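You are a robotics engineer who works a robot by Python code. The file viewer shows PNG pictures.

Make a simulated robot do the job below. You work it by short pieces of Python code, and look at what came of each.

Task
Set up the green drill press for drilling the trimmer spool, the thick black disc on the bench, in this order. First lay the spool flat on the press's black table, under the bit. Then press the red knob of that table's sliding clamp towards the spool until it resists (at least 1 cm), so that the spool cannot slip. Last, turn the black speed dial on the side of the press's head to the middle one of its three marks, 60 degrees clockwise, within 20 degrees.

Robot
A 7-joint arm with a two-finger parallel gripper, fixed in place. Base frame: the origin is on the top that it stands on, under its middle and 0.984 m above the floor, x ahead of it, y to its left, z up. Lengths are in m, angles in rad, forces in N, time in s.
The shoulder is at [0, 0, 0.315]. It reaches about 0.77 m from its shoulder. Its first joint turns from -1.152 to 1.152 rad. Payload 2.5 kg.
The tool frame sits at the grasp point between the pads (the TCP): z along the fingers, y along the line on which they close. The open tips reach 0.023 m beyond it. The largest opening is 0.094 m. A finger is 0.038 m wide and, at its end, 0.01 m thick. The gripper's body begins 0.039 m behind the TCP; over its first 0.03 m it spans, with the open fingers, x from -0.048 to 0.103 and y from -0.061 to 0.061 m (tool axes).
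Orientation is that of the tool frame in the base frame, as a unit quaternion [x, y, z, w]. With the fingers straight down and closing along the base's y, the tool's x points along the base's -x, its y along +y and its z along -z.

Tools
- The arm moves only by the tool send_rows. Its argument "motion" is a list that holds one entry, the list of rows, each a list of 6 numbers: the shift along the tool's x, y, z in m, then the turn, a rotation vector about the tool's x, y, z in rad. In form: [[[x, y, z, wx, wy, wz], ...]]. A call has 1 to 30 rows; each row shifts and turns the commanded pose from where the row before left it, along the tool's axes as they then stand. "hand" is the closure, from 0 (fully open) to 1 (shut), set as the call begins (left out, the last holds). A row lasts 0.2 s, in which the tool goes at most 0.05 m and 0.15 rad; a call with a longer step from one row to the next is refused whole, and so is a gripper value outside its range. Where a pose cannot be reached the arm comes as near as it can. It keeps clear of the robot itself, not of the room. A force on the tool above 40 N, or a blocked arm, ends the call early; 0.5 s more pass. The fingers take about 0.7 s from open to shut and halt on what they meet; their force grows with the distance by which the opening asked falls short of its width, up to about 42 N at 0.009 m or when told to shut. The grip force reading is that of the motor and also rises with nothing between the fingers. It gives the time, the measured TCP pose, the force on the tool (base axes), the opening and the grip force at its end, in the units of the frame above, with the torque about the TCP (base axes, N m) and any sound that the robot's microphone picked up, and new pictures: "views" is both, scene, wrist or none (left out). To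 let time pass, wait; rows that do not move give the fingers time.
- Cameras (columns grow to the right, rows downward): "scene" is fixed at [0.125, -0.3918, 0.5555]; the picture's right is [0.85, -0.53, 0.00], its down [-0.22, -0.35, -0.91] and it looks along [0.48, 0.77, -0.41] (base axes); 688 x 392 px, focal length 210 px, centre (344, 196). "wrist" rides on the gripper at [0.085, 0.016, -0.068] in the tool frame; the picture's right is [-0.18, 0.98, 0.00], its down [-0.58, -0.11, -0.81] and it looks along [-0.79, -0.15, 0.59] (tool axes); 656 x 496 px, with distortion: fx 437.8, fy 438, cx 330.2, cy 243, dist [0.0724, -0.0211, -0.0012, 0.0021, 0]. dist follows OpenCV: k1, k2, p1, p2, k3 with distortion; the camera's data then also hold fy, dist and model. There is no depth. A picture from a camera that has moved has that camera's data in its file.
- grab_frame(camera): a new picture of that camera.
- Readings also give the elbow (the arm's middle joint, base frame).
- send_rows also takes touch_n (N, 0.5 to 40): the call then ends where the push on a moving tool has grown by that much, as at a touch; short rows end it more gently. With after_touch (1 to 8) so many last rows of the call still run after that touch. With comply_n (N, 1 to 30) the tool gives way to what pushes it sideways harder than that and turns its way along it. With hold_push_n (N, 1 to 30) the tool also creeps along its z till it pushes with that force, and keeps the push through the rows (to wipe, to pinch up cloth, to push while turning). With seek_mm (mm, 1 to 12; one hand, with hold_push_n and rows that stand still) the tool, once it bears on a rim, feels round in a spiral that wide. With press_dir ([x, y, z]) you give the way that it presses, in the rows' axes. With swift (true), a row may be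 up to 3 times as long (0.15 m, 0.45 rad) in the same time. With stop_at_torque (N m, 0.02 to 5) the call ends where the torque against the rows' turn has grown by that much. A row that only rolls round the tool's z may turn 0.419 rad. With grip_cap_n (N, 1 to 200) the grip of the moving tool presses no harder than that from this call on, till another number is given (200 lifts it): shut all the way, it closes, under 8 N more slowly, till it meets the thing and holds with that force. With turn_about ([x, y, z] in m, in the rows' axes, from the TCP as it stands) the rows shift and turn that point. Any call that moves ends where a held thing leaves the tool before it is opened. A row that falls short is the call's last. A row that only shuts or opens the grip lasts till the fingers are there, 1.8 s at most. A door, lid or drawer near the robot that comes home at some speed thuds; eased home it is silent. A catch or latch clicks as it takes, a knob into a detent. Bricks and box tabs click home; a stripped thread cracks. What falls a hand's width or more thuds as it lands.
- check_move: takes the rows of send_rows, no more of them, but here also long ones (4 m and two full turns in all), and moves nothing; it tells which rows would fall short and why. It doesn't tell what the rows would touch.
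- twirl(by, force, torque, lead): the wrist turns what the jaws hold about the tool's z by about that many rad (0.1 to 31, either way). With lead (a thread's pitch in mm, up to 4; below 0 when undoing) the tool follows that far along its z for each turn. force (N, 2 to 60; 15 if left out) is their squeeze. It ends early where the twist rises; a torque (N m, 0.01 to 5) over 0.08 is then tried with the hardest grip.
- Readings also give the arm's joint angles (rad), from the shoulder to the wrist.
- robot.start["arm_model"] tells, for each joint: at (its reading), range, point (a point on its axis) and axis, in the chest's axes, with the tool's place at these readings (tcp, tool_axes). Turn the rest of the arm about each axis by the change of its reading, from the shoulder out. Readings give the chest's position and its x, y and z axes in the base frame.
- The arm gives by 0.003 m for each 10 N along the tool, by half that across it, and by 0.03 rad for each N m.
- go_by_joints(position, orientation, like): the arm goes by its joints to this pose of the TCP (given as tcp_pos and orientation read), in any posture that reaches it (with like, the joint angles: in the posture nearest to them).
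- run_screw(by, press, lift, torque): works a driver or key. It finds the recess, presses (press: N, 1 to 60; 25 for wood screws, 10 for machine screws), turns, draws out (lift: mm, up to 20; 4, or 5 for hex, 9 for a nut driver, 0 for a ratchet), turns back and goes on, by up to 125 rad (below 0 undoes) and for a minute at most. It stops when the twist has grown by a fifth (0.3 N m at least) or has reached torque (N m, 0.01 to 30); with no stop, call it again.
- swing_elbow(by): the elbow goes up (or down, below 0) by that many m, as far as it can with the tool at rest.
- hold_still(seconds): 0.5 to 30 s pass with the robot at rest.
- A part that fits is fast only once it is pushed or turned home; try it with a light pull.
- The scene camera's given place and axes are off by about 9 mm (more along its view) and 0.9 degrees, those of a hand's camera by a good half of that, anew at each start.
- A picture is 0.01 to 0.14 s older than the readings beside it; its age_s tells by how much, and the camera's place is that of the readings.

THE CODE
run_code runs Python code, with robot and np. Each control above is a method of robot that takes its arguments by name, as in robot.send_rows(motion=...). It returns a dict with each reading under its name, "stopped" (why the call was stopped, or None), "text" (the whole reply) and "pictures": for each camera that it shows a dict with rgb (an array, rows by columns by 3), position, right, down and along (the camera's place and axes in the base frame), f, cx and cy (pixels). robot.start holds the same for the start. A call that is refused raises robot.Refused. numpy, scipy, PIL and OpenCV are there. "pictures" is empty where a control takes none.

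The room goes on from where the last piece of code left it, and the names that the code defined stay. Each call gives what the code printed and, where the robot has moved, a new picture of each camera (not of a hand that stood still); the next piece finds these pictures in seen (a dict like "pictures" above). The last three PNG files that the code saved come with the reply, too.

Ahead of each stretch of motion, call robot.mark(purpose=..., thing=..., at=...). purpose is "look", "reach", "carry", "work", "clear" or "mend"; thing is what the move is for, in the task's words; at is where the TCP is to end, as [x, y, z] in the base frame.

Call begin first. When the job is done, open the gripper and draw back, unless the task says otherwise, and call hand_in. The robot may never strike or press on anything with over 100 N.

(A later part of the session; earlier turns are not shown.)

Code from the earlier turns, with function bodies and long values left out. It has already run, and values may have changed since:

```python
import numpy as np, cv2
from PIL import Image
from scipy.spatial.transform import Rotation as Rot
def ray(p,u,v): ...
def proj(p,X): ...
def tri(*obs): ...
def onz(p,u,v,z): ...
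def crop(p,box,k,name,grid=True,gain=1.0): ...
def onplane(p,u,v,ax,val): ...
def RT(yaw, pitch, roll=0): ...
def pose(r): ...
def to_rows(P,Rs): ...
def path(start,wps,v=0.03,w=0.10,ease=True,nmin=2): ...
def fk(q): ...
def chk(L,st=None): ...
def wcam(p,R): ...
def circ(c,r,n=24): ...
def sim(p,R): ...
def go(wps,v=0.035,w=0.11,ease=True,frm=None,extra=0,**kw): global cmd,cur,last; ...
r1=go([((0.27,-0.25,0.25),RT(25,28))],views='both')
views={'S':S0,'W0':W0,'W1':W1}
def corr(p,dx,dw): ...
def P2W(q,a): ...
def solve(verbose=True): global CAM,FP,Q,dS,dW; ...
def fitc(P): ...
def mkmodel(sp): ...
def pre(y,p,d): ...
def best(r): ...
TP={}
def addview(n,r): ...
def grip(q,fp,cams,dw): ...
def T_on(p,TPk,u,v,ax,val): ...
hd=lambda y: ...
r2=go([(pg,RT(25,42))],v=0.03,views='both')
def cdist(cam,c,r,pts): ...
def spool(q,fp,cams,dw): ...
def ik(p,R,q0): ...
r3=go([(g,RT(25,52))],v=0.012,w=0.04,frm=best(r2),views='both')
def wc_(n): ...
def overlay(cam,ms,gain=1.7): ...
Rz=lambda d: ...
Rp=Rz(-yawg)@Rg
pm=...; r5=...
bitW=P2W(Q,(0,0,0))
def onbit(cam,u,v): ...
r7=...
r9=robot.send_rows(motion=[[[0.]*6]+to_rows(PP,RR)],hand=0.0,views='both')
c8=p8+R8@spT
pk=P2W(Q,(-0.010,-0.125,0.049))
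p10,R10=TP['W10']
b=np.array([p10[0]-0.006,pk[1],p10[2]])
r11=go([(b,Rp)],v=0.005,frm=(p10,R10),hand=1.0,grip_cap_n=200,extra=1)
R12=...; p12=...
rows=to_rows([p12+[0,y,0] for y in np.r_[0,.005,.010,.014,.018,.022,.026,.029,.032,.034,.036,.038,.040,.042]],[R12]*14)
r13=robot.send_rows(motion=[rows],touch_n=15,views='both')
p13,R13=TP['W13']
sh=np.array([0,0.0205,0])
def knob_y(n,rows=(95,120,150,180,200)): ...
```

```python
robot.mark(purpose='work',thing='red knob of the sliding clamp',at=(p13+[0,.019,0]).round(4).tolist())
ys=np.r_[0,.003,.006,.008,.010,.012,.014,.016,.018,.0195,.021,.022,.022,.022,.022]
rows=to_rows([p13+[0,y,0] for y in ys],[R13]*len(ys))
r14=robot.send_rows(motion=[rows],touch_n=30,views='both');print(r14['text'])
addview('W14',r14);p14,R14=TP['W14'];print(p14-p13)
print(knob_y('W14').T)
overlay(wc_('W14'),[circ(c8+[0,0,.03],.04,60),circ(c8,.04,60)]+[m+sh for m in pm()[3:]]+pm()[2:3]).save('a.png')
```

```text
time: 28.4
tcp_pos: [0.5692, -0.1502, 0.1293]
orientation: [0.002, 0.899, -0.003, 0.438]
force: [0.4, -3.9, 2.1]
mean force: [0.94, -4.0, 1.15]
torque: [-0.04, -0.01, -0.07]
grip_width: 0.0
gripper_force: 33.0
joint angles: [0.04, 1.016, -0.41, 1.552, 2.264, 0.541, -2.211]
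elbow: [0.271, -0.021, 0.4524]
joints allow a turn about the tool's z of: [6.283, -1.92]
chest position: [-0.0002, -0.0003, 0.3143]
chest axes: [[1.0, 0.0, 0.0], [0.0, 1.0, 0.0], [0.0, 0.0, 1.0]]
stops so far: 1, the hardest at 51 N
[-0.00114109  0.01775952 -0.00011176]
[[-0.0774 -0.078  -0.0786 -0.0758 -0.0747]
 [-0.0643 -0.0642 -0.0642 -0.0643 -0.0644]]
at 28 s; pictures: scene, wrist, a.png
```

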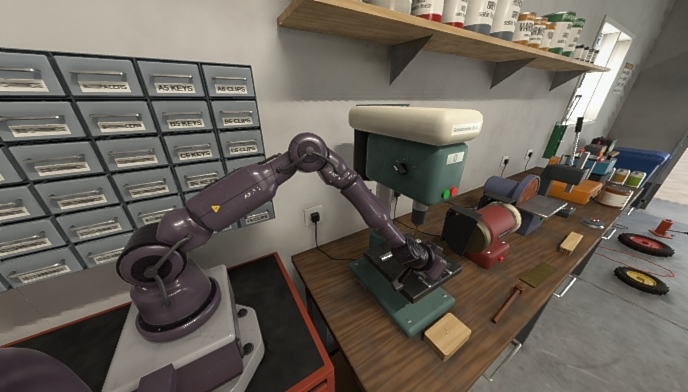

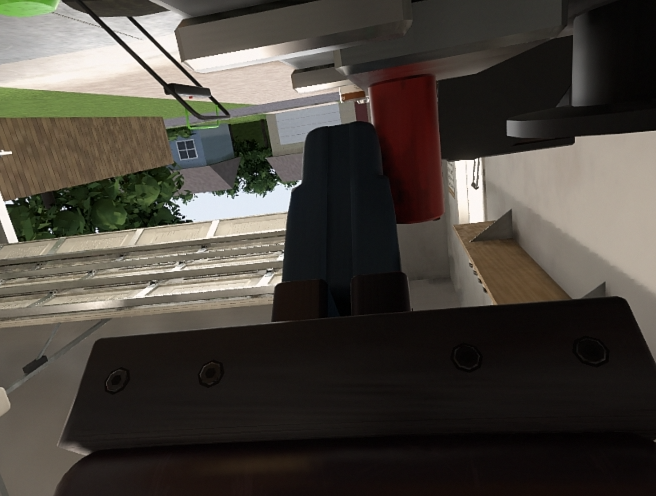

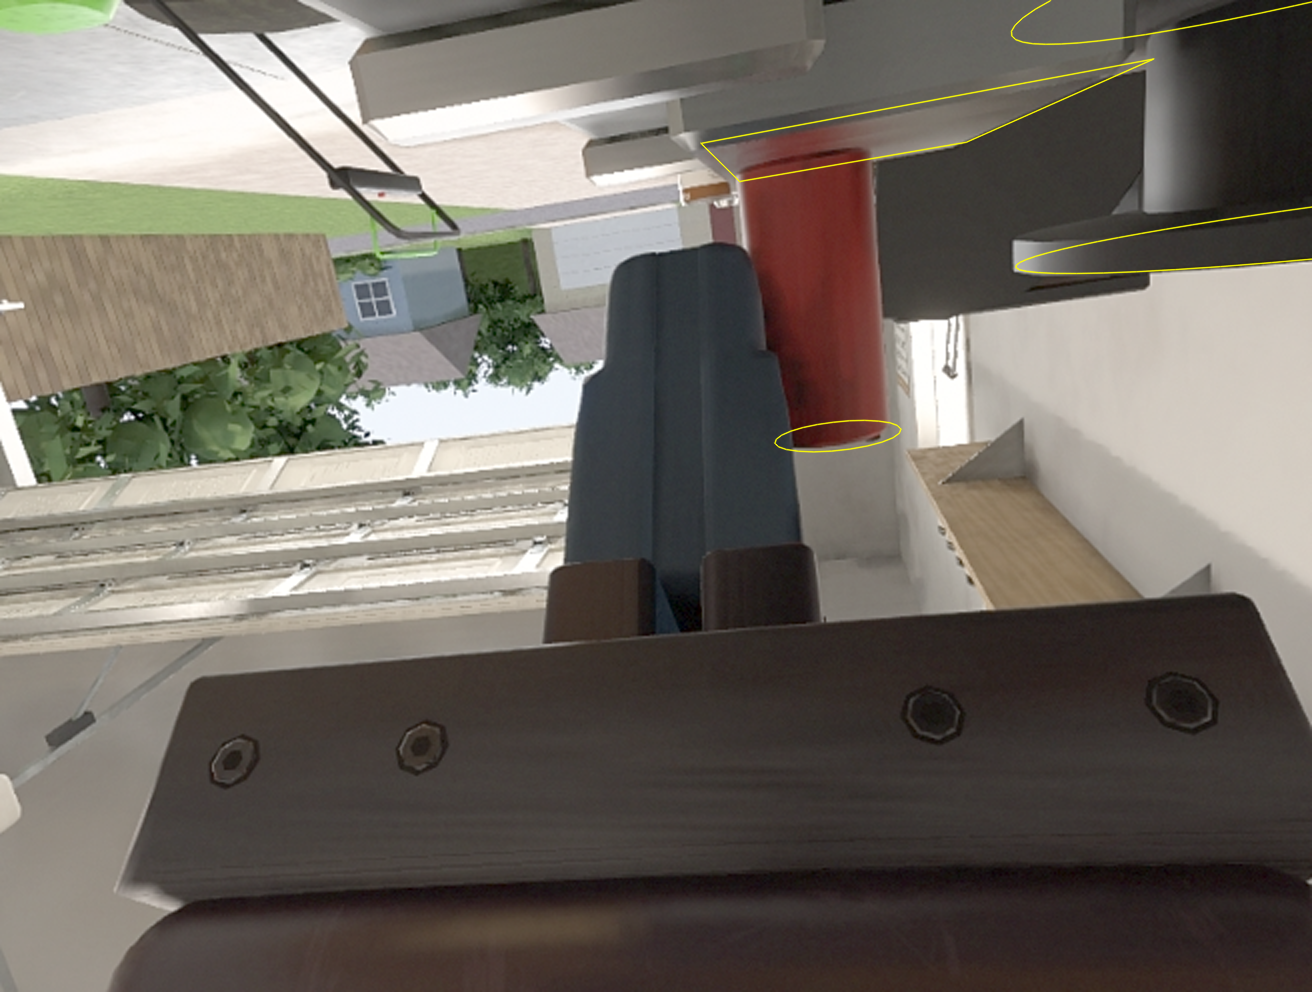

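```python
robot.mark(purpose='work',thing='red knob of the sliding clamp',at=(p14+[0,.003,0]).round(4).tolist())
ys=np.r_[np.arange(0,.0061,.001),.006,.006,.006]
rows=to_rows([p14+[0,y,0] for y in ys],[R14]*len(ys))
r15=robot.send_rows(motion=[rows],touch_n=28,views='both');print(r15['text'])
addview('W15',r15);p15,R15=TP['W15'];print(p15-p14)
print(knob_y('W15').T)
overlay(wc_('W15'),[circ(c8+[0,0,.03],.04,60),circ(c8,.04,60)]+[m+sh for m in pm()[3:]]+pm()[2:3]).save('a.png')
```

```text
time: 30.4
tcp_pos: [0.5717, -0.1477, 0.1312]
orientation: [0.006, 0.899, -0.006, 0.437]
force: [2.9, -12.9, -0.8]
mean force: [3.05, -12.36, -1.26]
torque: [-0.17, -0.12, -0.12]
grip_width: 0.0
gripper_force: 32.5
joint angles: [0.031, 1.016, -0.414, 1.553, 2.276, 0.532, -2.213]
elbow: [0.2666, -0.0187, 0.4526]
joints allow a turn about the tool's z of: [6.283, -1.92]
chest position: [-0.0002, -0.0003, 0.3143]
chest axes: [[1.0, 0.0, 0.0], [0.0, 1.0, 0.0], [0.0, 0.0, 1.0]]
stops so far: 1, the hardest at 51 N
[0.00085764 0.00140798 0.00057146]
[[-0.0761 -0.0768 -0.0776 -0.0754 -0.0728]
 [-0.0634 -0.0635 -0.0628 -0.0636 -0.0637]]
at 30 s; pictures: scene, wrist, a.png
```

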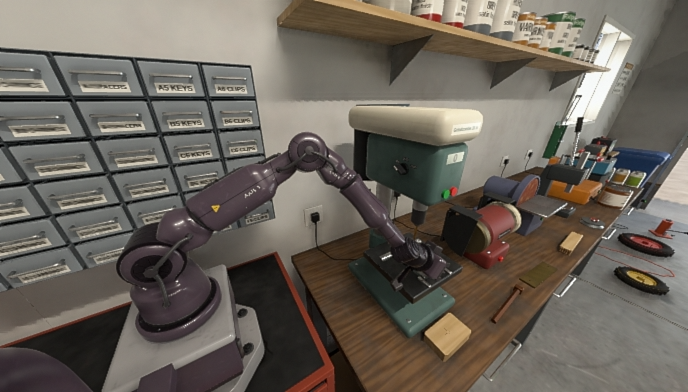

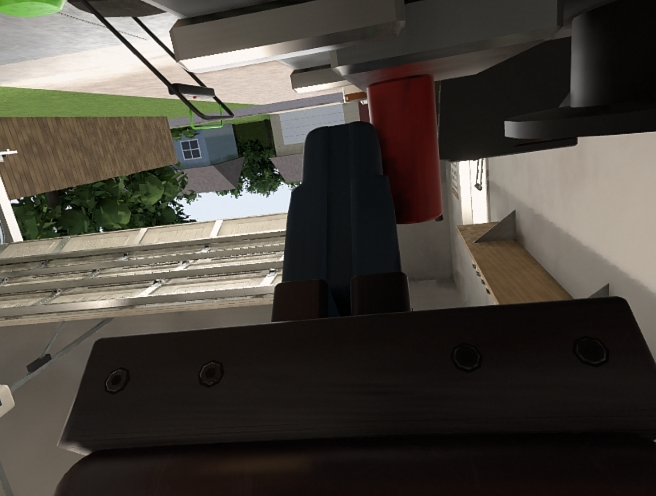

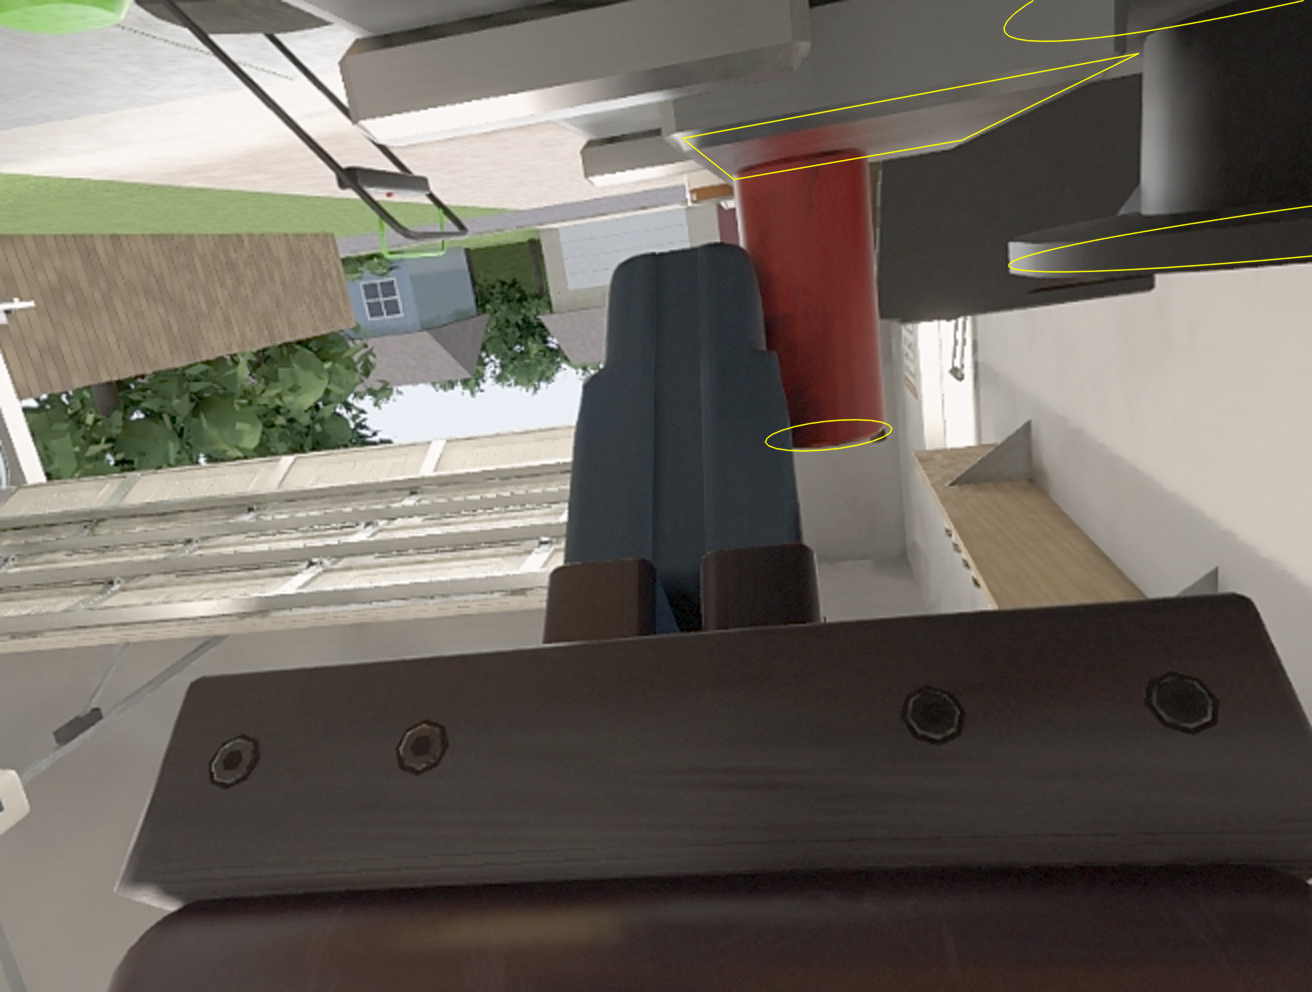

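```python
robot.mark(purpose='work',thing='red knob of the sliding clamp',at=(p15+[0,.001,0]).round(4).tolist())
ys=np.r_[0,.0015,.003,.0045,.0045,.0045]
rows=to_rows([p15+[0,y,0] for y in ys],[R15]*len(ys))
r16=robot.send_rows(motion=[rows],touch_n=20,views='both');print(r16['text'])
addview('W16',r16);p16,R16=TP['W16'];print(p16-p15)
print(knob_y('W16').T)
Image.fromarray(np.vstack([cv2.resize((255*(views[n]['rgb'][0:150,260:656]/255.)**.55).astype(np.uint8),None,fx=3,fy=3,interpolation=cv2.INTER_CUBIC) for n in('W14','W15','W16')])).save('a.png')
```

```text
time: 31.6
tcp_pos: [0.5709, -0.1476, 0.1328]
orientation: [0.008, 0.899, -0.009, 0.437]
force: [4.0, -19.1, 0.5]
mean force: [3.88, -18.85, -0.01]
torque: [-0.21, -0.05, -0.2]
grip_width: 0.0
gripper_force: 32.4
joint angles: [0.023, 1.014, -0.421, 1.559, 2.292, 0.527, -2.22]
elbow: [0.2695, -0.0179, 0.453]
joints allow a turn about the tool's z of: [6.283, -1.92]
chest position: [-0.0002, -0.0003, 0.3143]
chest axes: [[1.0, 0.0, 0.0], [0.0, 1.0, 0.0], [0.0, 0.0, 1.0]]
stops so far: 1, the hardest at 51 N
[-0.00110612  0.00029987  0.00064627]
[[-0.076  -0.0767 -0.0775 -0.0769 -0.0761]
 [-0.0635 -0.0636 -0.0636 -0.0636 -0.0637]]
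at 32 s; pictures: scene, wrist, a.png
```

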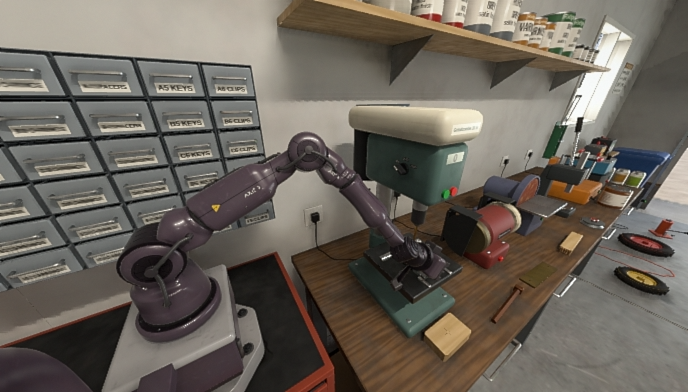

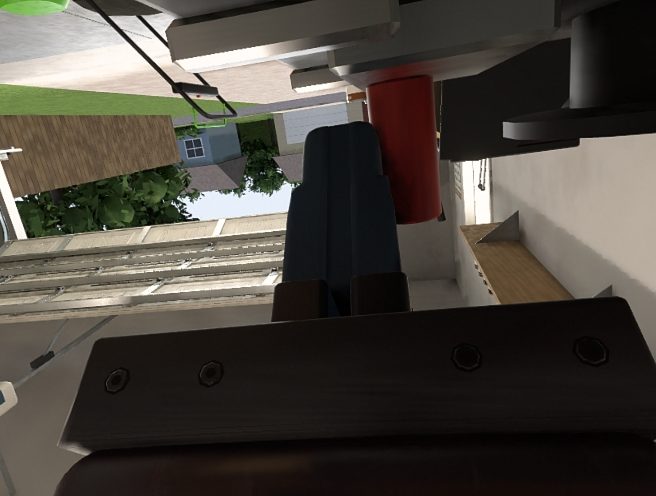

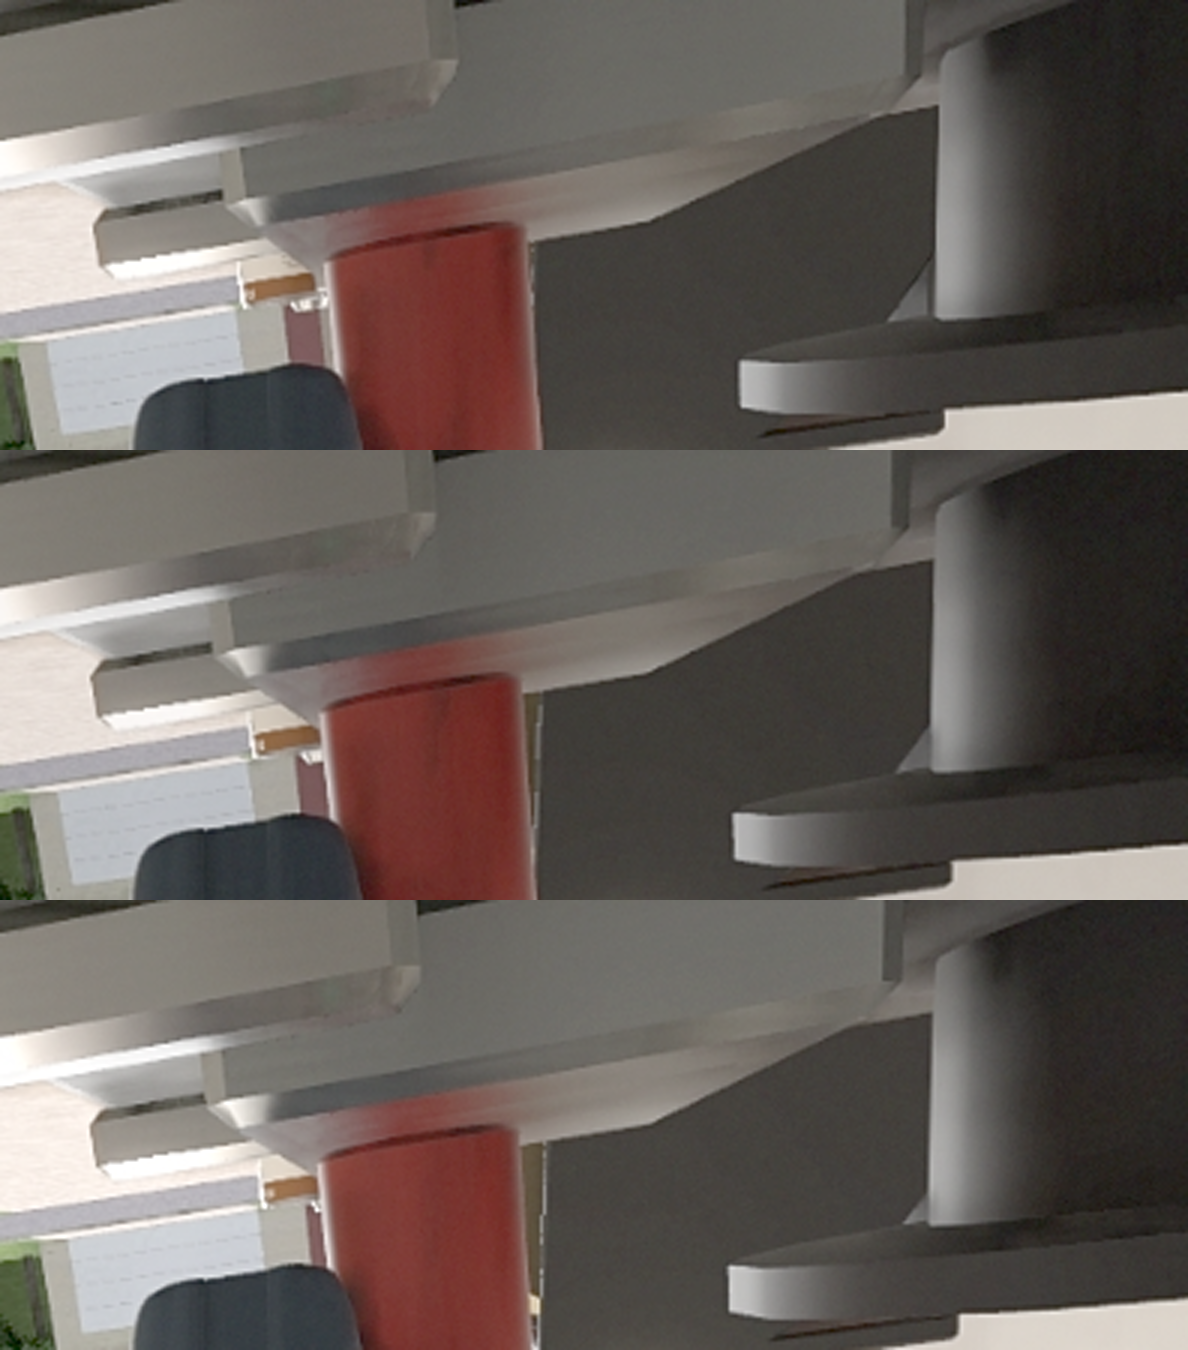

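```python
Sc=CAM['S']
lab=onplane(Sc,455,157.7,0,bitW[0]);print('label',lab)
print('buttons',onplane(Sc,445.5,193.8,1,lab[1]-.008),onplane(Sc,453.8,191.3,1,lab[1]-.008))
print('front edges',onplane(Sc,467.5,147,1,lab[1]+.004),onplane(Sc,438,150,1,lab[1]+.004))
for x in (0.515,0.525,0.535): print(x,'dial base',onplane(Sc,403.5,168.3,0,x),'marks',[onplane(Sc,*m,0,x) for m in[(397,160.5),(405,158.5),(412.5,166)]],'bottom',onplane(Sc,400,193,0,x),'cover',onplane(Sc,400,138,0,x))
st=np.mean([r['pictures']['scene']['rgb'].astype(float) for r in (r1,r2,r3,r5,r7,r9,r13,r14,r15,r16)],0).astype(np.uint8)
crop(st,(385,148,425,184),28,'a.png',gain=1.8)
```

```text
label [ 0.5805 -0.1306  0.4256]
buttons [ 0.5616 -0.1386  0.3432] [ 0.5944 -0.1386  0.3422]
front edges [ 0.6289 -0.1266  0.4438] [ 0.5186 -0.1266  0.4495]
0.515 dial base [ 0.515  -0.0426  0.3876] marks [array([ 0.515 , -0.0176,  0.4019]), array([ 0.515 , -0.0435,  0.413 ]), array([ 0.515 , -0.0696,  0.4006])] bottom [ 0.515  -0.0413  0.3189] cover [ 0.515  -0.0193  0.459 ]
0.525 dial base [ 0.525  -0.0336  0.3836] marks [array([ 0.525 , -0.008 ,  0.3982]), array([ 0.525 , -0.0345,  0.4096]), array([ 0.525 , -0.0612,  0.3969])] bottom [ 0.525  -0.0322  0.3131] cover [ 0.525  -0.0097  0.4567]
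0.535 dial base [ 0.535  -0.0246  0.3795] marks [array([0.535 , 0.0017, 0.3945]), array([ 0.535 , -0.0255,  0.4062]), array([ 0.535 , -0.0529,  0.3932])] bottom [ 0.535  -0.0232  0.3073] cover [ 5.350e-01 -1.000e-04  4.545e-01]
at 32 s; pictures: a.png
```

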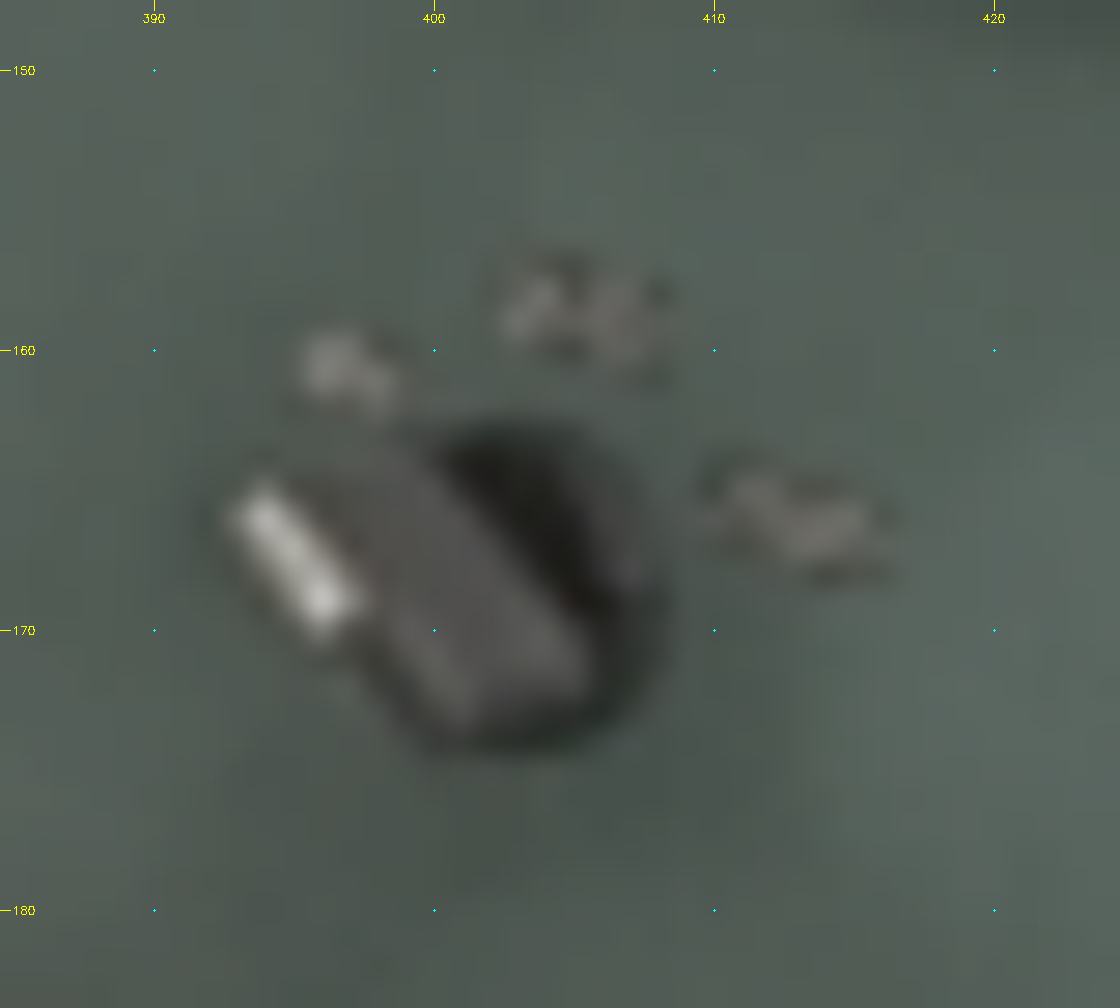

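```python
c0=(p13+[-0.0005,.032,0],R12)
aw=P2W(Q,(-0.085,-0.098,0.060))
wps=[(np.array([p16[0]-.002,p16[1]-0.004,p13[2]]),R12),(P2W(Q,(-0.035,-0.098,0.053)),R12),(aw,R12)]
pd=np.array([0.445,-0.036,0.383])
wps2=[((0.455,-0.115,0.23),RT(0,68,-22)),((0.435,-0.055,0.35),RT(0,86,-52)),(pd,RT(0,90,-60))]
PP,RR=path((aw,R12),wps2,0.03,0.1)
print(chk(wps+wps2+[(pd+[.05,0,0],RT(0,90,-60)),(pd+[.05,0,0],RT(0,90,0))],c0))
robot.mark(purpose='clear',thing='red knob of the sliding clamp',at=aw.round(4).tolist())
r17=go(wps,v=0.016,frm=c0,views='both')
addview('W17',r17);p17,R17=TP['W17']
overlay(wc_('W17'),[circ(c8+[0,0,.03],.04,60)]+[m+sh for m in pm()[4:]]+pm()[2:3]).save('a.png')
crop(views['W17'],(300,0,656,180),4,'b.png',gain=1.8)
```

```text
would fall short: row 8 (row 8: joint 5 at its end (1 is at the shoulder); short by 0.003 m and 0.209 rad; another posture of the arm reaches the last pose)
time: 33.7
tcp_pos: [0.4953, -0.1579, 0.1419]
orientation: [0.0, 0.9, 0.003, 0.437]
force: [0.3, -0.8, 0.9]
torque: [0.01, 0.02, -0.01]
grip_width: 0.0
gripper_force: 32.0
joint angles: [0.016, 0.881, -0.494, 1.871, 2.337, 0.719, -2.368]
elbow: [0.2451, -0.0163, 0.4868]
joints allow a turn about the tool's z of: [6.283, -1.745]
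chest position: [-0.0002, -0.0003, 0.3143]
chest axes: [[1.0, 0.0, 0.0], [0.0, 1.0, 0.0], [0.0, 0.0, 1.0]]
stops so far: 1, the hardest at 51 N
err [-0.0003 -0.0003  0.0011] [0.0039 0.0009 0.0057]
at 34 s; pictures: scene, wrist, a.png, b.png
```

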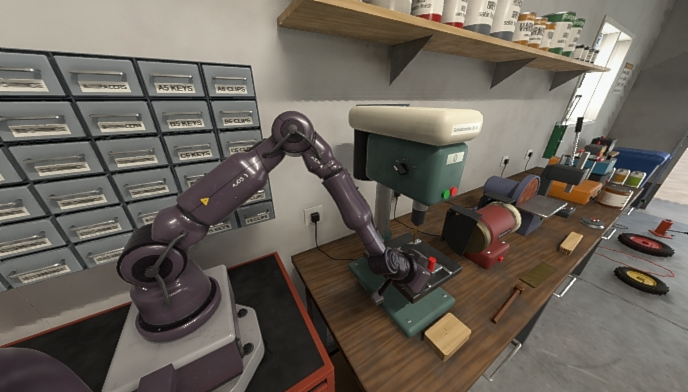

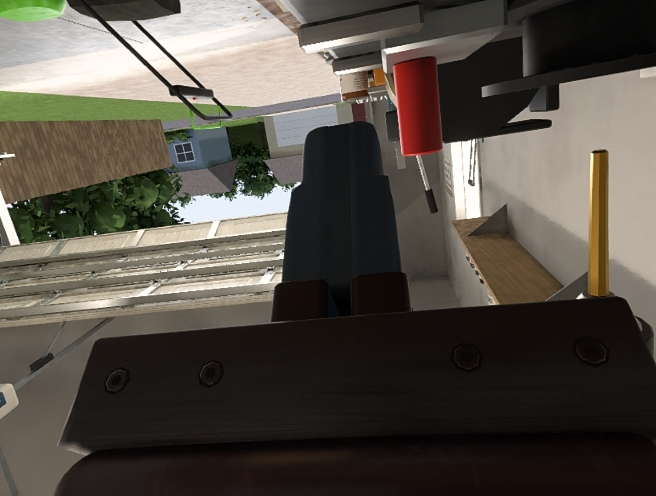

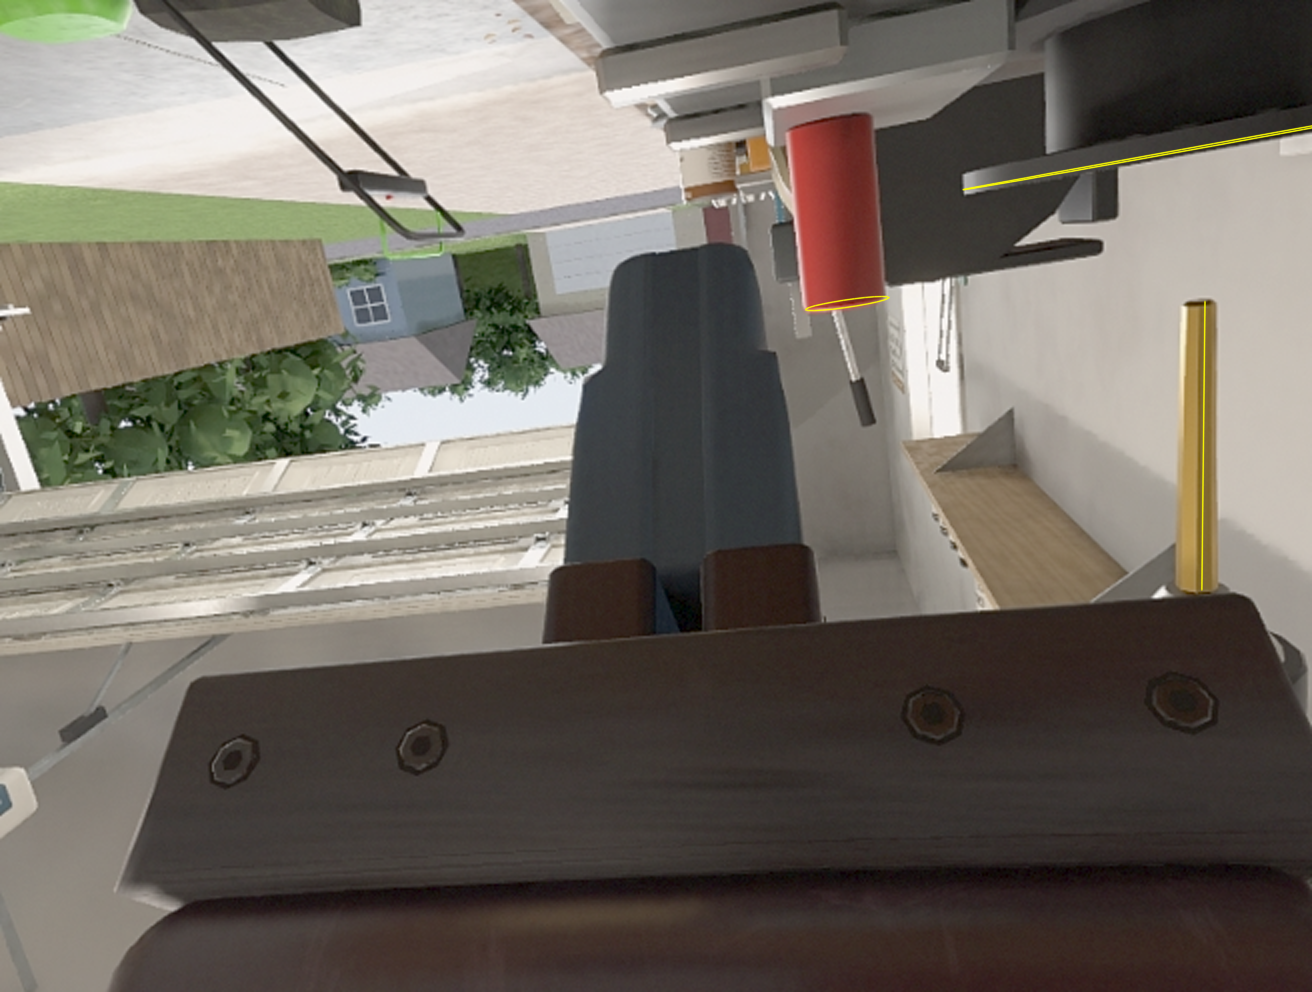

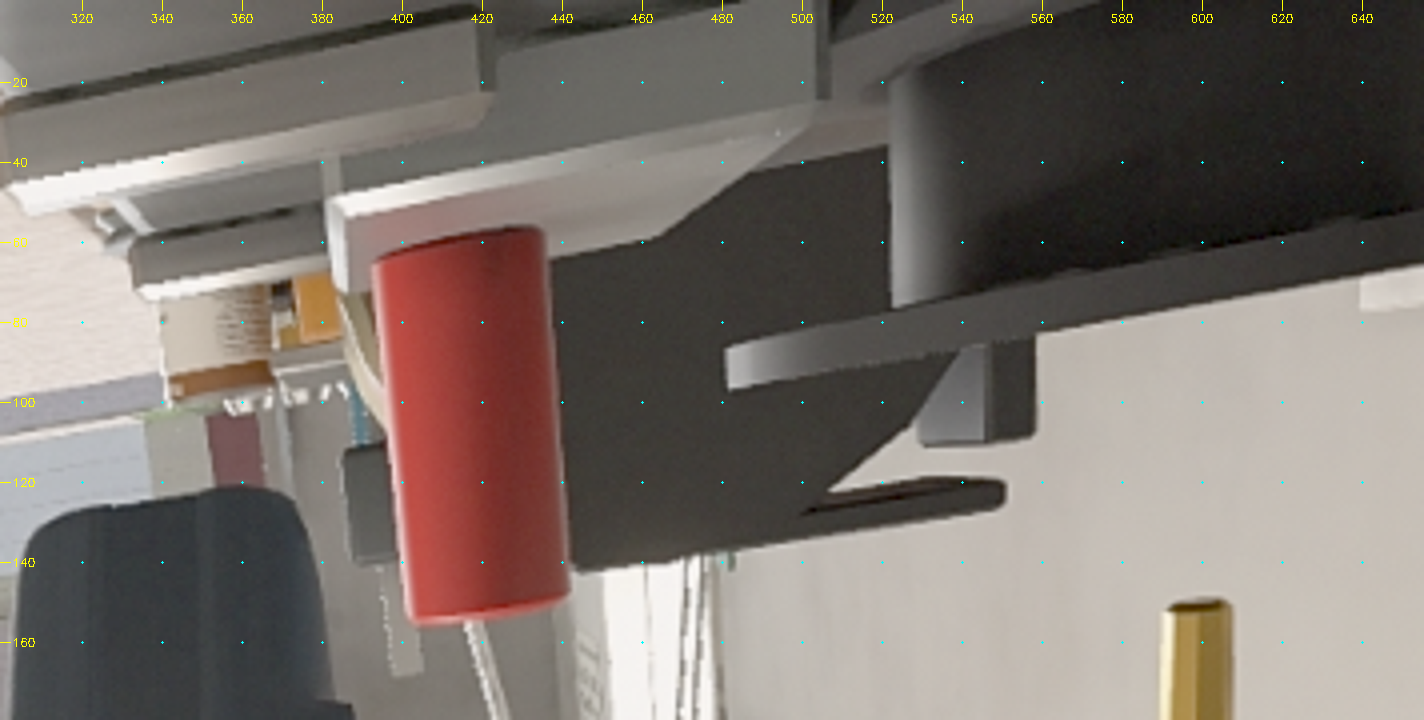

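```python
q=np.array(r17['joint angles'])
for p_,R_ in wps2+[(pd+[.05,0,0],RT(0,90,-60)),(pd+[.05,0,0],RT(0,90,-30)),(pd+[.05,0,0],RT(0,90,0))]:
    o=ik(np.array(p_),R_,q);q=o[0];print(o[0],o[1],o[2][0])
st17=TP['W17']
def full(w2,turns=6,r0=-60):
    PP,RR=path(st17,w2,0.035,0.13);PP=list(PP);RR=list(RR)
    for d in(.017,.034,.05): PP.append(pd+[d,0,0]);RR.append(RT(0,90,r0))
    for a in np.linspace(r0,r0+63,turns+1)[1:]: PP.append(pd+[.05,0,0]);RR.append(RT(0,90,a))
    return len(PP)-1,robot.check_move(motion=[to_rows(PP,RR)])['text']
print(full(wps2))
```

```text
[-0.23   0.653 -0.683  2.209  2.6    0.993 -2.939] 0.0 [0.198 0.029 0.54 ]
[-1.015  0.9   -1.49   2.378  2.803  1.225 -3.002] 0.0 [0.148 0.186 0.499]
[-1.115  1.007 -1.612  2.339  2.843  1.181 -3.002] 0.0 [0.136 0.215 0.476]
[-1.003  1.007 -1.513  2.15   2.862  1.082 -3.002] 0.155 [0.16  0.2   0.473]
[-0.993  0.914 -1.456  2.151  2.862  1.057 -2.582] 0.133 [0.154 0.186 0.495]
[-0.992  0.911 -1.454  2.151  2.862  1.057 -2.062] 0.133 [0.153 0.185 0.496]
(21, 'would fall short: row 17, 18, 19, 20, 21 (row 17: joint 5 at its end (1 is at the shoulder); short by 0.002 m and 0.052 rad; another posture of the arm reaches the last pose)')
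at 34 s; pictures: scene, wrist
```

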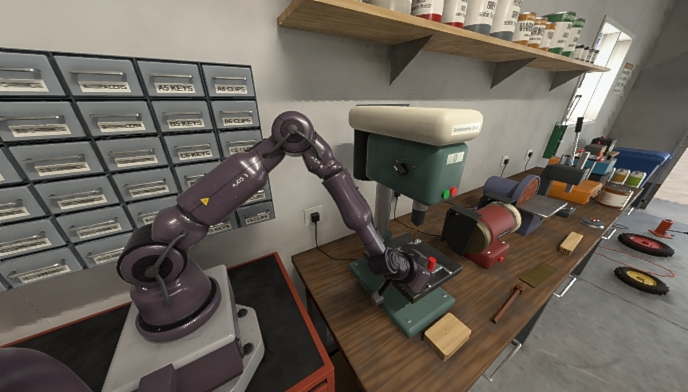

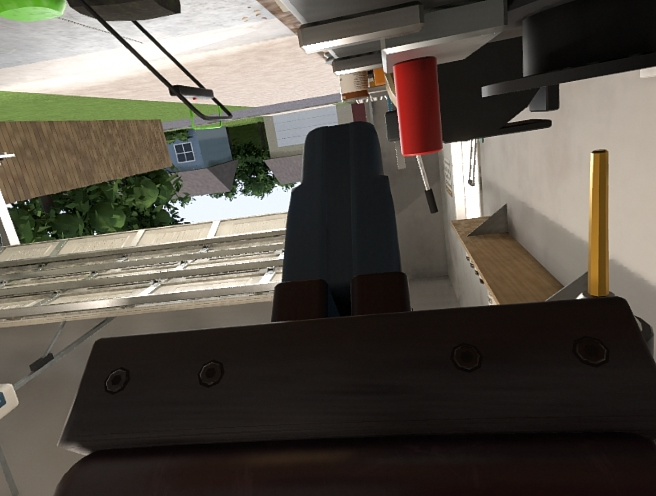

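```python
import itertools
def boxpts(x,y,z): return np.array(list(itertools.product(np.linspace(*x,3),np.linspace(*y,3),np.linspace(*z,3))))
hand_pts=np.vstack([boxpts((-.019,.019),(-.035,.035),(-.04,.023)),boxpts((-.027,.027),(-.05,.05),(-.1,-.039)),boxpts((-.048,-.02),(-.02,.02),(-.12,-.05)),boxpts((.08,.115),(-.002,.034),(-.095,-.064)),boxpts((-.04,.04),(-.04,.04),(-.2,-.1))])
obst={'table':((.472,-.168,.057),(.69,.05,.093)),'knob':((.54,-.14,.08),(.62,-.02,.131)),'chuck':((.56,-.08,.14),(.6,-.04,.32)),'head':((.52,-.14,.31),(.64,.2,.46)),'cover':((.51,-.15,.455),(.65,.22,.53)),'dial':((.49,-.06,.36),(.53,-.012,.405))}
def clear(p,R):
    X=p+hand_pts@R.T;d={k:np.linalg.norm(np.maximum(0,np.maximum(np.array(a)-X,X-np.array(b))),axis=1).min() for k,(a,b) in obst.items()};k=min(d,key=d.get);return k,round(float(d[k]),3)
q0=np.array(r17['joint angles'])
for seed in ([0.1,0.3,0,2.2,0,-1.1,-1.0],[-0.2,0.3,-0.4,2.2,0,-1.1,-0.8]):
    q1=ik(pd,RT(0,90,-60),np.array(seed))[0];print(q1)
    for u in np.linspace(0,1,11):
        P,Rm=fk(q0+(q1-q0)*u);print(round(u,1),P[-1].round(3),Rm[:,2].round(2),Rm[:,0].round(2),clear(P[-1],Rm))
print('drawers',[onplane(Sc,275,219,1,y) for y in(.2,.25,.3,.34)])
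```

```text
[ 0.122  0.158 -0.009  2.339 -0.163 -0.933 -0.948]
0.0 [ 0.496 -0.158  0.141] [ 0.79  0.   -0.62] [-0.62  0.   -0.79] ('knob', 0.018)
0.1 [ 0.469 -0.145  0.132] [ 0.66  0.01 -0.75] [-0.75 -0.02 -0.66] ('table', 0.009)
0.2 [ 0.443 -0.14   0.131] [ 0.54 -0.03 -0.84] [-0.84 -0.09 -0.53] ('table', 0.024)
0.3 [ 0.423 -0.142  0.139] [ 0.45 -0.12 -0.88] [-0.89 -0.16 -0.43] ('table', 0.037)
0.4 [ 0.412 -0.15   0.155] [ 0.43 -0.23 -0.87] [-0.89 -0.25 -0.37] ('table', 0.054)
0.5 [ 0.411 -0.156  0.18 ] [ 0.47 -0.34 -0.81] [-0.87 -0.36 -0.35] ('table', 0.071)
0.6 [ 0.418 -0.157  0.212] [ 0.57 -0.42 -0.71] [-0.8  -0.47 -0.36] ('head', 0.094)
0.7 [ 0.432 -0.148  0.252] [ 0.7  -0.44 -0.56] [-0.69 -0.6  -0.4 ] ('head', 0.072)
0.8 [ 0.445 -0.124  0.296] [ 0.85 -0.38 -0.38] [-0.52 -0.72 -0.45] ('head', 0.042)
0.9 [ 0.451 -0.086  0.341] [ 0.96 -0.23 -0.18] [-0.29 -0.82 -0.49] ('dial', 0.024)
1.0 [ 0.445 -0.036  0.383] [ 1. -0.  0.] [ 0.   -0.87 -0.5 ] ('dial', 0.022)
[-0.235  0.17  -0.387  2.339 -0.181 -0.943 -0.876]
0.0 [ 0.496 -0.158  0.141] [ 0.79  0.   -0.62] [-0.62  0.   -0.79] ('knob', 0.018)
0.1 [ 0.47  -0.145  0.135] [ 0.66 -0.   -0.76] [-0.75 -0.04 -0.65] ('table', 0.012)
0.2 [ 0.445 -0.142  0.137] [ 0.53 -0.06 -0.84] [-0.84 -0.11 -0.53] ('table', 0.027)
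0.3 [ 0.425 -0.147  0.147] [ 0.45 -0.17 -0.88] [-0.89 -0.19 -0.42] ('table', 0.041)
0.4 [ 0.414 -0.156  0.166] [ 0.43 -0.3  -0.85] [-0.89 -0.28 -0.35] ('table', 0.059)
0.5 [ 0.413 -0.163  0.193] [ 0.47 -0.42 -0.78] [-0.87 -0.38 -0.32] ('table', 0.079)
0.6 [ 0.42  -0.163  0.227] [ 0.57 -0.49 -0.66] [-0.8  -0.49 -0.33] ('head', 0.089)
0.7 [ 0.433 -0.152  0.265] [ 0.71 -0.49 -0.51] [-0.69 -0.62 -0.37] ('head', 0.066)
0.8 [ 0.445 -0.126  0.306] [ 0.85 -0.41 -0.34] [-0.52 -0.74 -0.42] ('head', 0.043)
0.9 [ 0.451 -0.087  0.346] [ 0.96 -0.24 -0.16] [-0.29 -0.84 -0.47] ('dial', 0.022)
1.0 [ 0.445 -0.036  0.383] [ 1. -0.  0.] [-0.   -0.87 -0.5 ] ('dial', 0.022)
drawers [array([0.2334, 0.2   , 0.2024]), array([0.2428, 0.25  , 0.1736]), array([0.2523, 0.3   , 0.1448]), array([0.2598, 0.34  , 0.1218])]
at 34 s; pictures: none, as the robot has not moved
```

```python
pd=np.array([0.437,-0.036,0.383])
robot.mark(purpose='reach',thing='black speed dial',at=pd.tolist())
r18=go([((0.455,-0.15,0.195),RT(0,47,-4))],v=0.025,frm=TP['W17'],hand=0.6)
q0=np.array(r18['joint angles']);q1=ik(pd,RT(0,90,-60),np.array([-0.05,0.16,-0.2,2.35,-0.1,-0.95,-0.95]))[0];print(q1)
cl=[clear(fk(q0+(q1-q0)*u)[0][-1],fk(q0+(q1-q0)*u)[1]) for u in np.linspace(0,1,15)];print(cl)
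if min(c[1] for c in cl)>0.025 and not r18['stopped']:
    r19=robot.go_by_joints(position=pd.tolist(),orientation=Rot.from_matrix(RT(0,90,-60)).as_quat().tolist(),like=q1.tolist());print(r19['text'])
```

```text
time: 35.0
tcp_pos: [0.4544, -0.1504, 0.1964]
orientation: [-0.03, 0.917, -0.018, 0.397]
force: [0.3, 0.0, 0.5]
torque: [-0.02, 0.0, -0.01]
grip_width: 0.0377
gripper_force: 0.0
joint angles: [-0.014, 0.623, -0.522, 2.035, 2.089, 0.586, -2.306]
elbow: [0.1975, -0.0123, 0.5452]
joints allow a turn about the tool's z of: [6.283, -1.745]
chest position: [-0.0002, -0.0003, 0.3143]
chest axes: [[1.0, 0.0, 0.0], [0.0, 1.0, 0.0], [0.0, 0.0, 1.0]]
stops so far: 1, the hardest at 51 N
err [-0.0006 -0.0004  0.0014] [-0.006   0.0028 -0.007 ]
[-0.05   0.139 -0.193  2.368 -0.174 -0.945 -0.917]
[('table', 0.074), ('table', 0.072), ('table', 0.078), ('table', 0.083), ('table', 0.088), ('table', 0.096), ('table', 0.104), ('head', 0.11), ('head', 0.106), ('head', 0.087), ('head', 0.068), ('head', 0.057), ('dial', 0.044), ('dial', 0.023), ('dial', 0.03)]
at 35 s; pictures: scene, wrist
```

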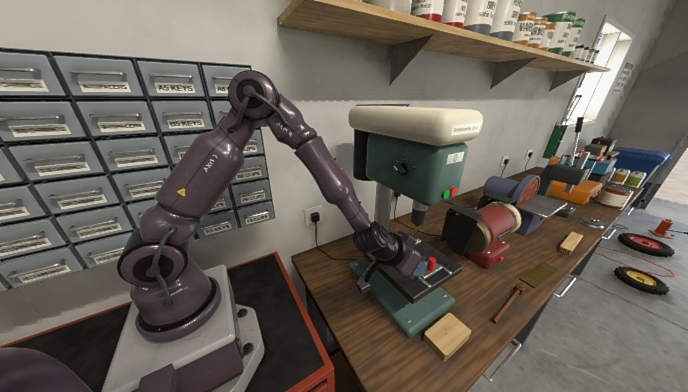

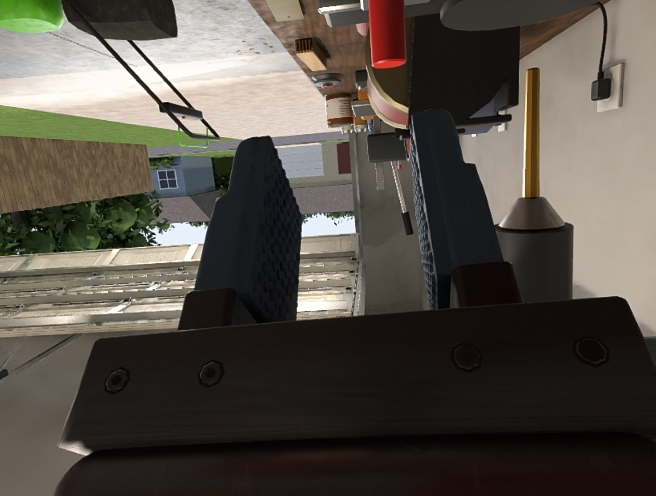

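```python
pd=np.array([0.432,-0.036,0.383])
q1=ik(pd,RT(0,90,-60),q1)[0]
robot.mark(purpose='reach',thing='black speed dial',at=pd.tolist())
r19=robot.go_by_joints(position=pd.tolist(),orientation=Rot.from_matrix(RT(0,90,-60)).as_quat().tolist(),like=q1.tolist());print(r19['text'])
```

```text
time: 38.5
tcp_pos: [0.4312, -0.0363, 0.3813]
orientation: [-0.353, 0.612, -0.356, 0.611]
force: [0.9, 0.9, -0.3]
torque: [-0.01, -0.05, 0.0]
grip_width: 0.0377
gripper_force: 0.1
joint angles: [-0.009, 0.126, -0.15, 2.386, -0.169, -0.948, -0.932]
elbow: [0.063, -0.004, 0.611]
chest position: [-0.0002, -0.0003, 0.3143]
chest axes: [[1.0, 0.0, 0.0], [0.0, 1.0, 0.0], [0.0, 0.0, 1.0]]
stops so far: 1, the hardest at 51 N
at 38 s; pictures: scene, wrist
```

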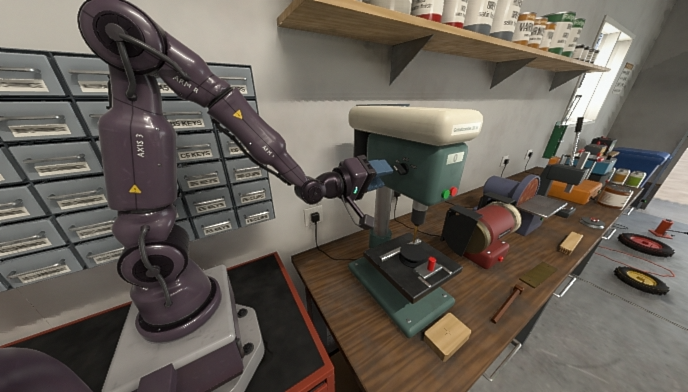

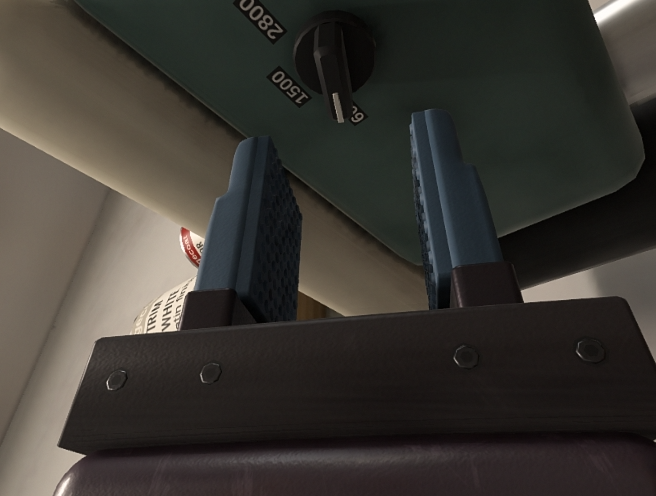

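```python
r19['pictures']=dict(seen)
addview('W19',r19);C=wc_('W19');print(TP['W19'][0])
crop(C,(230,0,400,140),8,'a.png',gain=2.2)
print(tri((Sc,405,158.6),(C,289.5,86.5)),tri((Sc,395,167.5),(C,338,108)))
```

```text
[ 0.43181289 -0.03658281  0.38200853]
(array([ 0.5207, -0.0391,  0.4107]), [0.0006, 0.0006]) (array([ 0.4961, -0.0321,  0.3899]), [0.0002, 0.0002])
at 38 s; pictures: a.png
```

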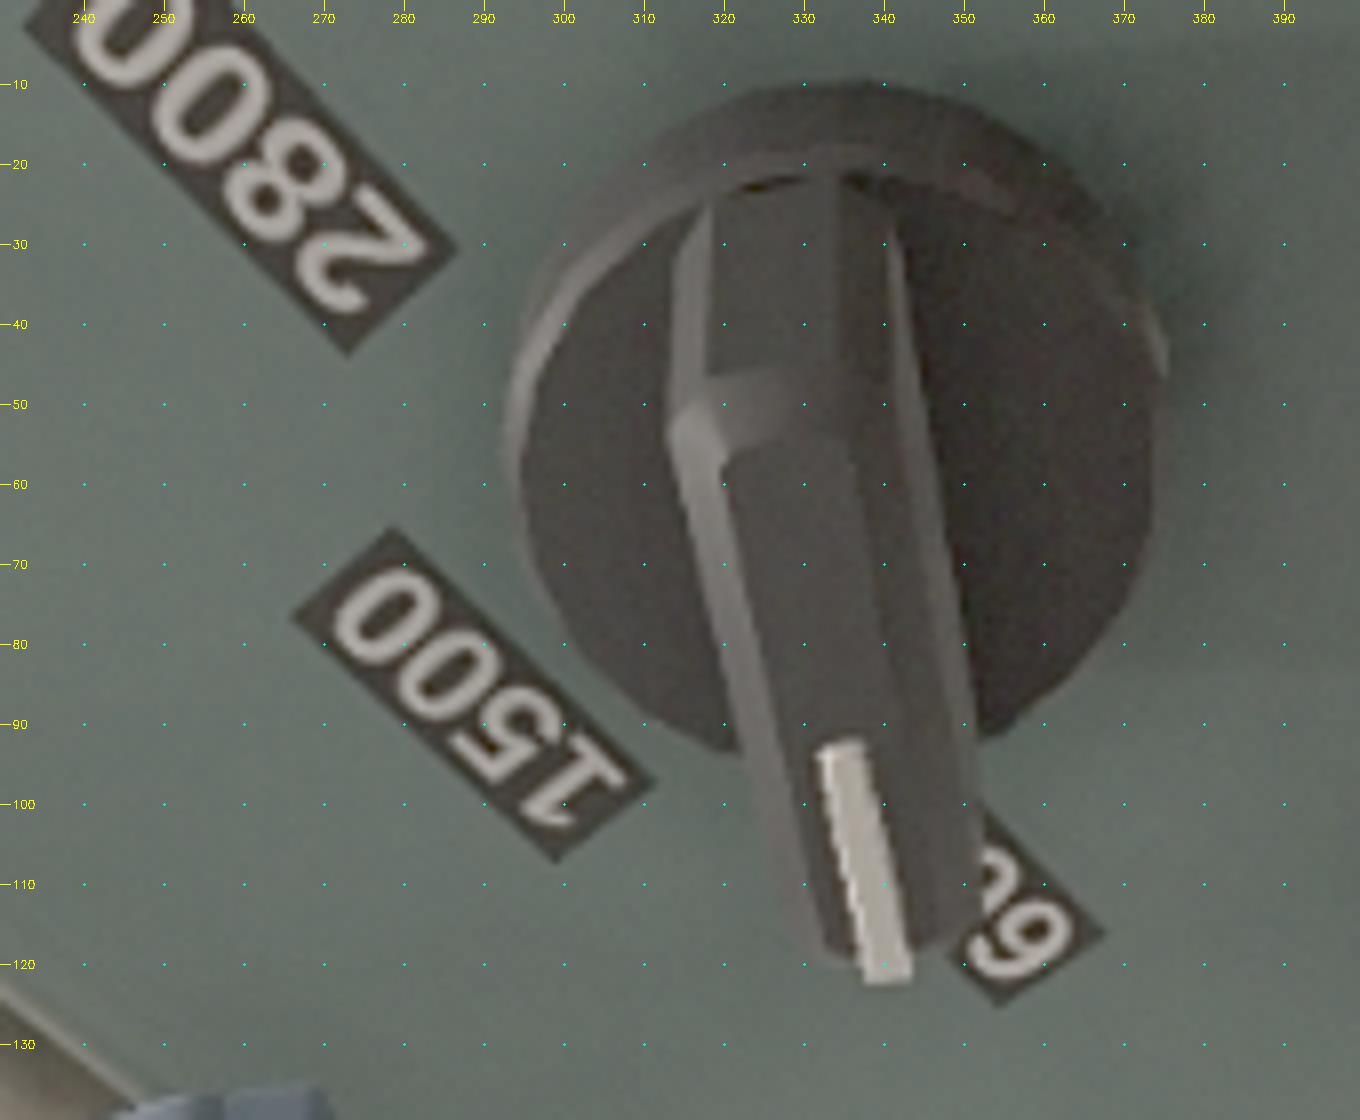

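```python
xf=0.5207
def yz(cam,pts,x): return np.array([onplane(cam,u,v,0,x)[1:] for u,v in pts])
cb=[(335,9.5),(350,11.5),(362,18.5),(370,29),(320,12),(308,18.5),(300,28),(375.3,43)]
ct=[(330,21),(310,29),(300,39),(294.5,57),(298,76),(308,88),(320,93.5),(357,89.5),(368,77),(373.5,62),(370,40),(360,28.5),(345,22)]
print('base',fitc(yz(C,cb,xf)))
for x in(.517,.515,.513,.511): print(x,fitc(yz(C,ct,x)))
L=yz(C,[(278.5,65.3),(311.5,97.3),(299,107.5),(265.7,76.5)],xf);print('1500',L,L.mean(0))
for x in(.494,.496,.498,.5):
    a=yz(C,[(327.5,55),(339.8,117.5)],x);w=yz(C,[(334.7,93.5),(340.5,122)],x-.001);print(x,a.mean(0).round(4),np.linalg.norm(a[1]-a[0]).round(4),np.degrees(np.arctan2(*(a[1]-a[0]))).round(1),np.degrees(np.arctan2(*(w[1]-w[0]))).round(1))
a=yz(C,[(318,76),(345,71)],.5);print('width',np.linalg.norm(a[1]-a[0]))
```

```text
base (array([-0.0389,  0.3859]), np.float64(0.0161))
0.517 (array([-0.0377,  0.3872]), np.float64(0.0156))
0.515 (array([-0.0387,  0.3864]), np.float64(0.0154))
0.513 (array([-0.0396,  0.3856]), np.float64(0.0152))
0.511 (array([-0.0405,  0.3848]), np.float64(0.0151))
1500 [[-0.0493  0.4068]
 [-0.0298  0.4068]
 [-0.0295  0.4145]
 [-0.0493  0.4145]] [-0.039475  0.41065 ]
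0.494 [-0.0407  0.3845] 0.0253 59.6 59.3
0.496 [-0.0397  0.3854] 0.0256 59.5 59.6
0.498 [-0.0386  0.3863] 0.026 59.5 59.9
0.5 [-0.0376  0.3872] 0.0264 59.6 59.7
width 0.009936297097007551
at 38 s; pictures: none, as the robot has not moved
```

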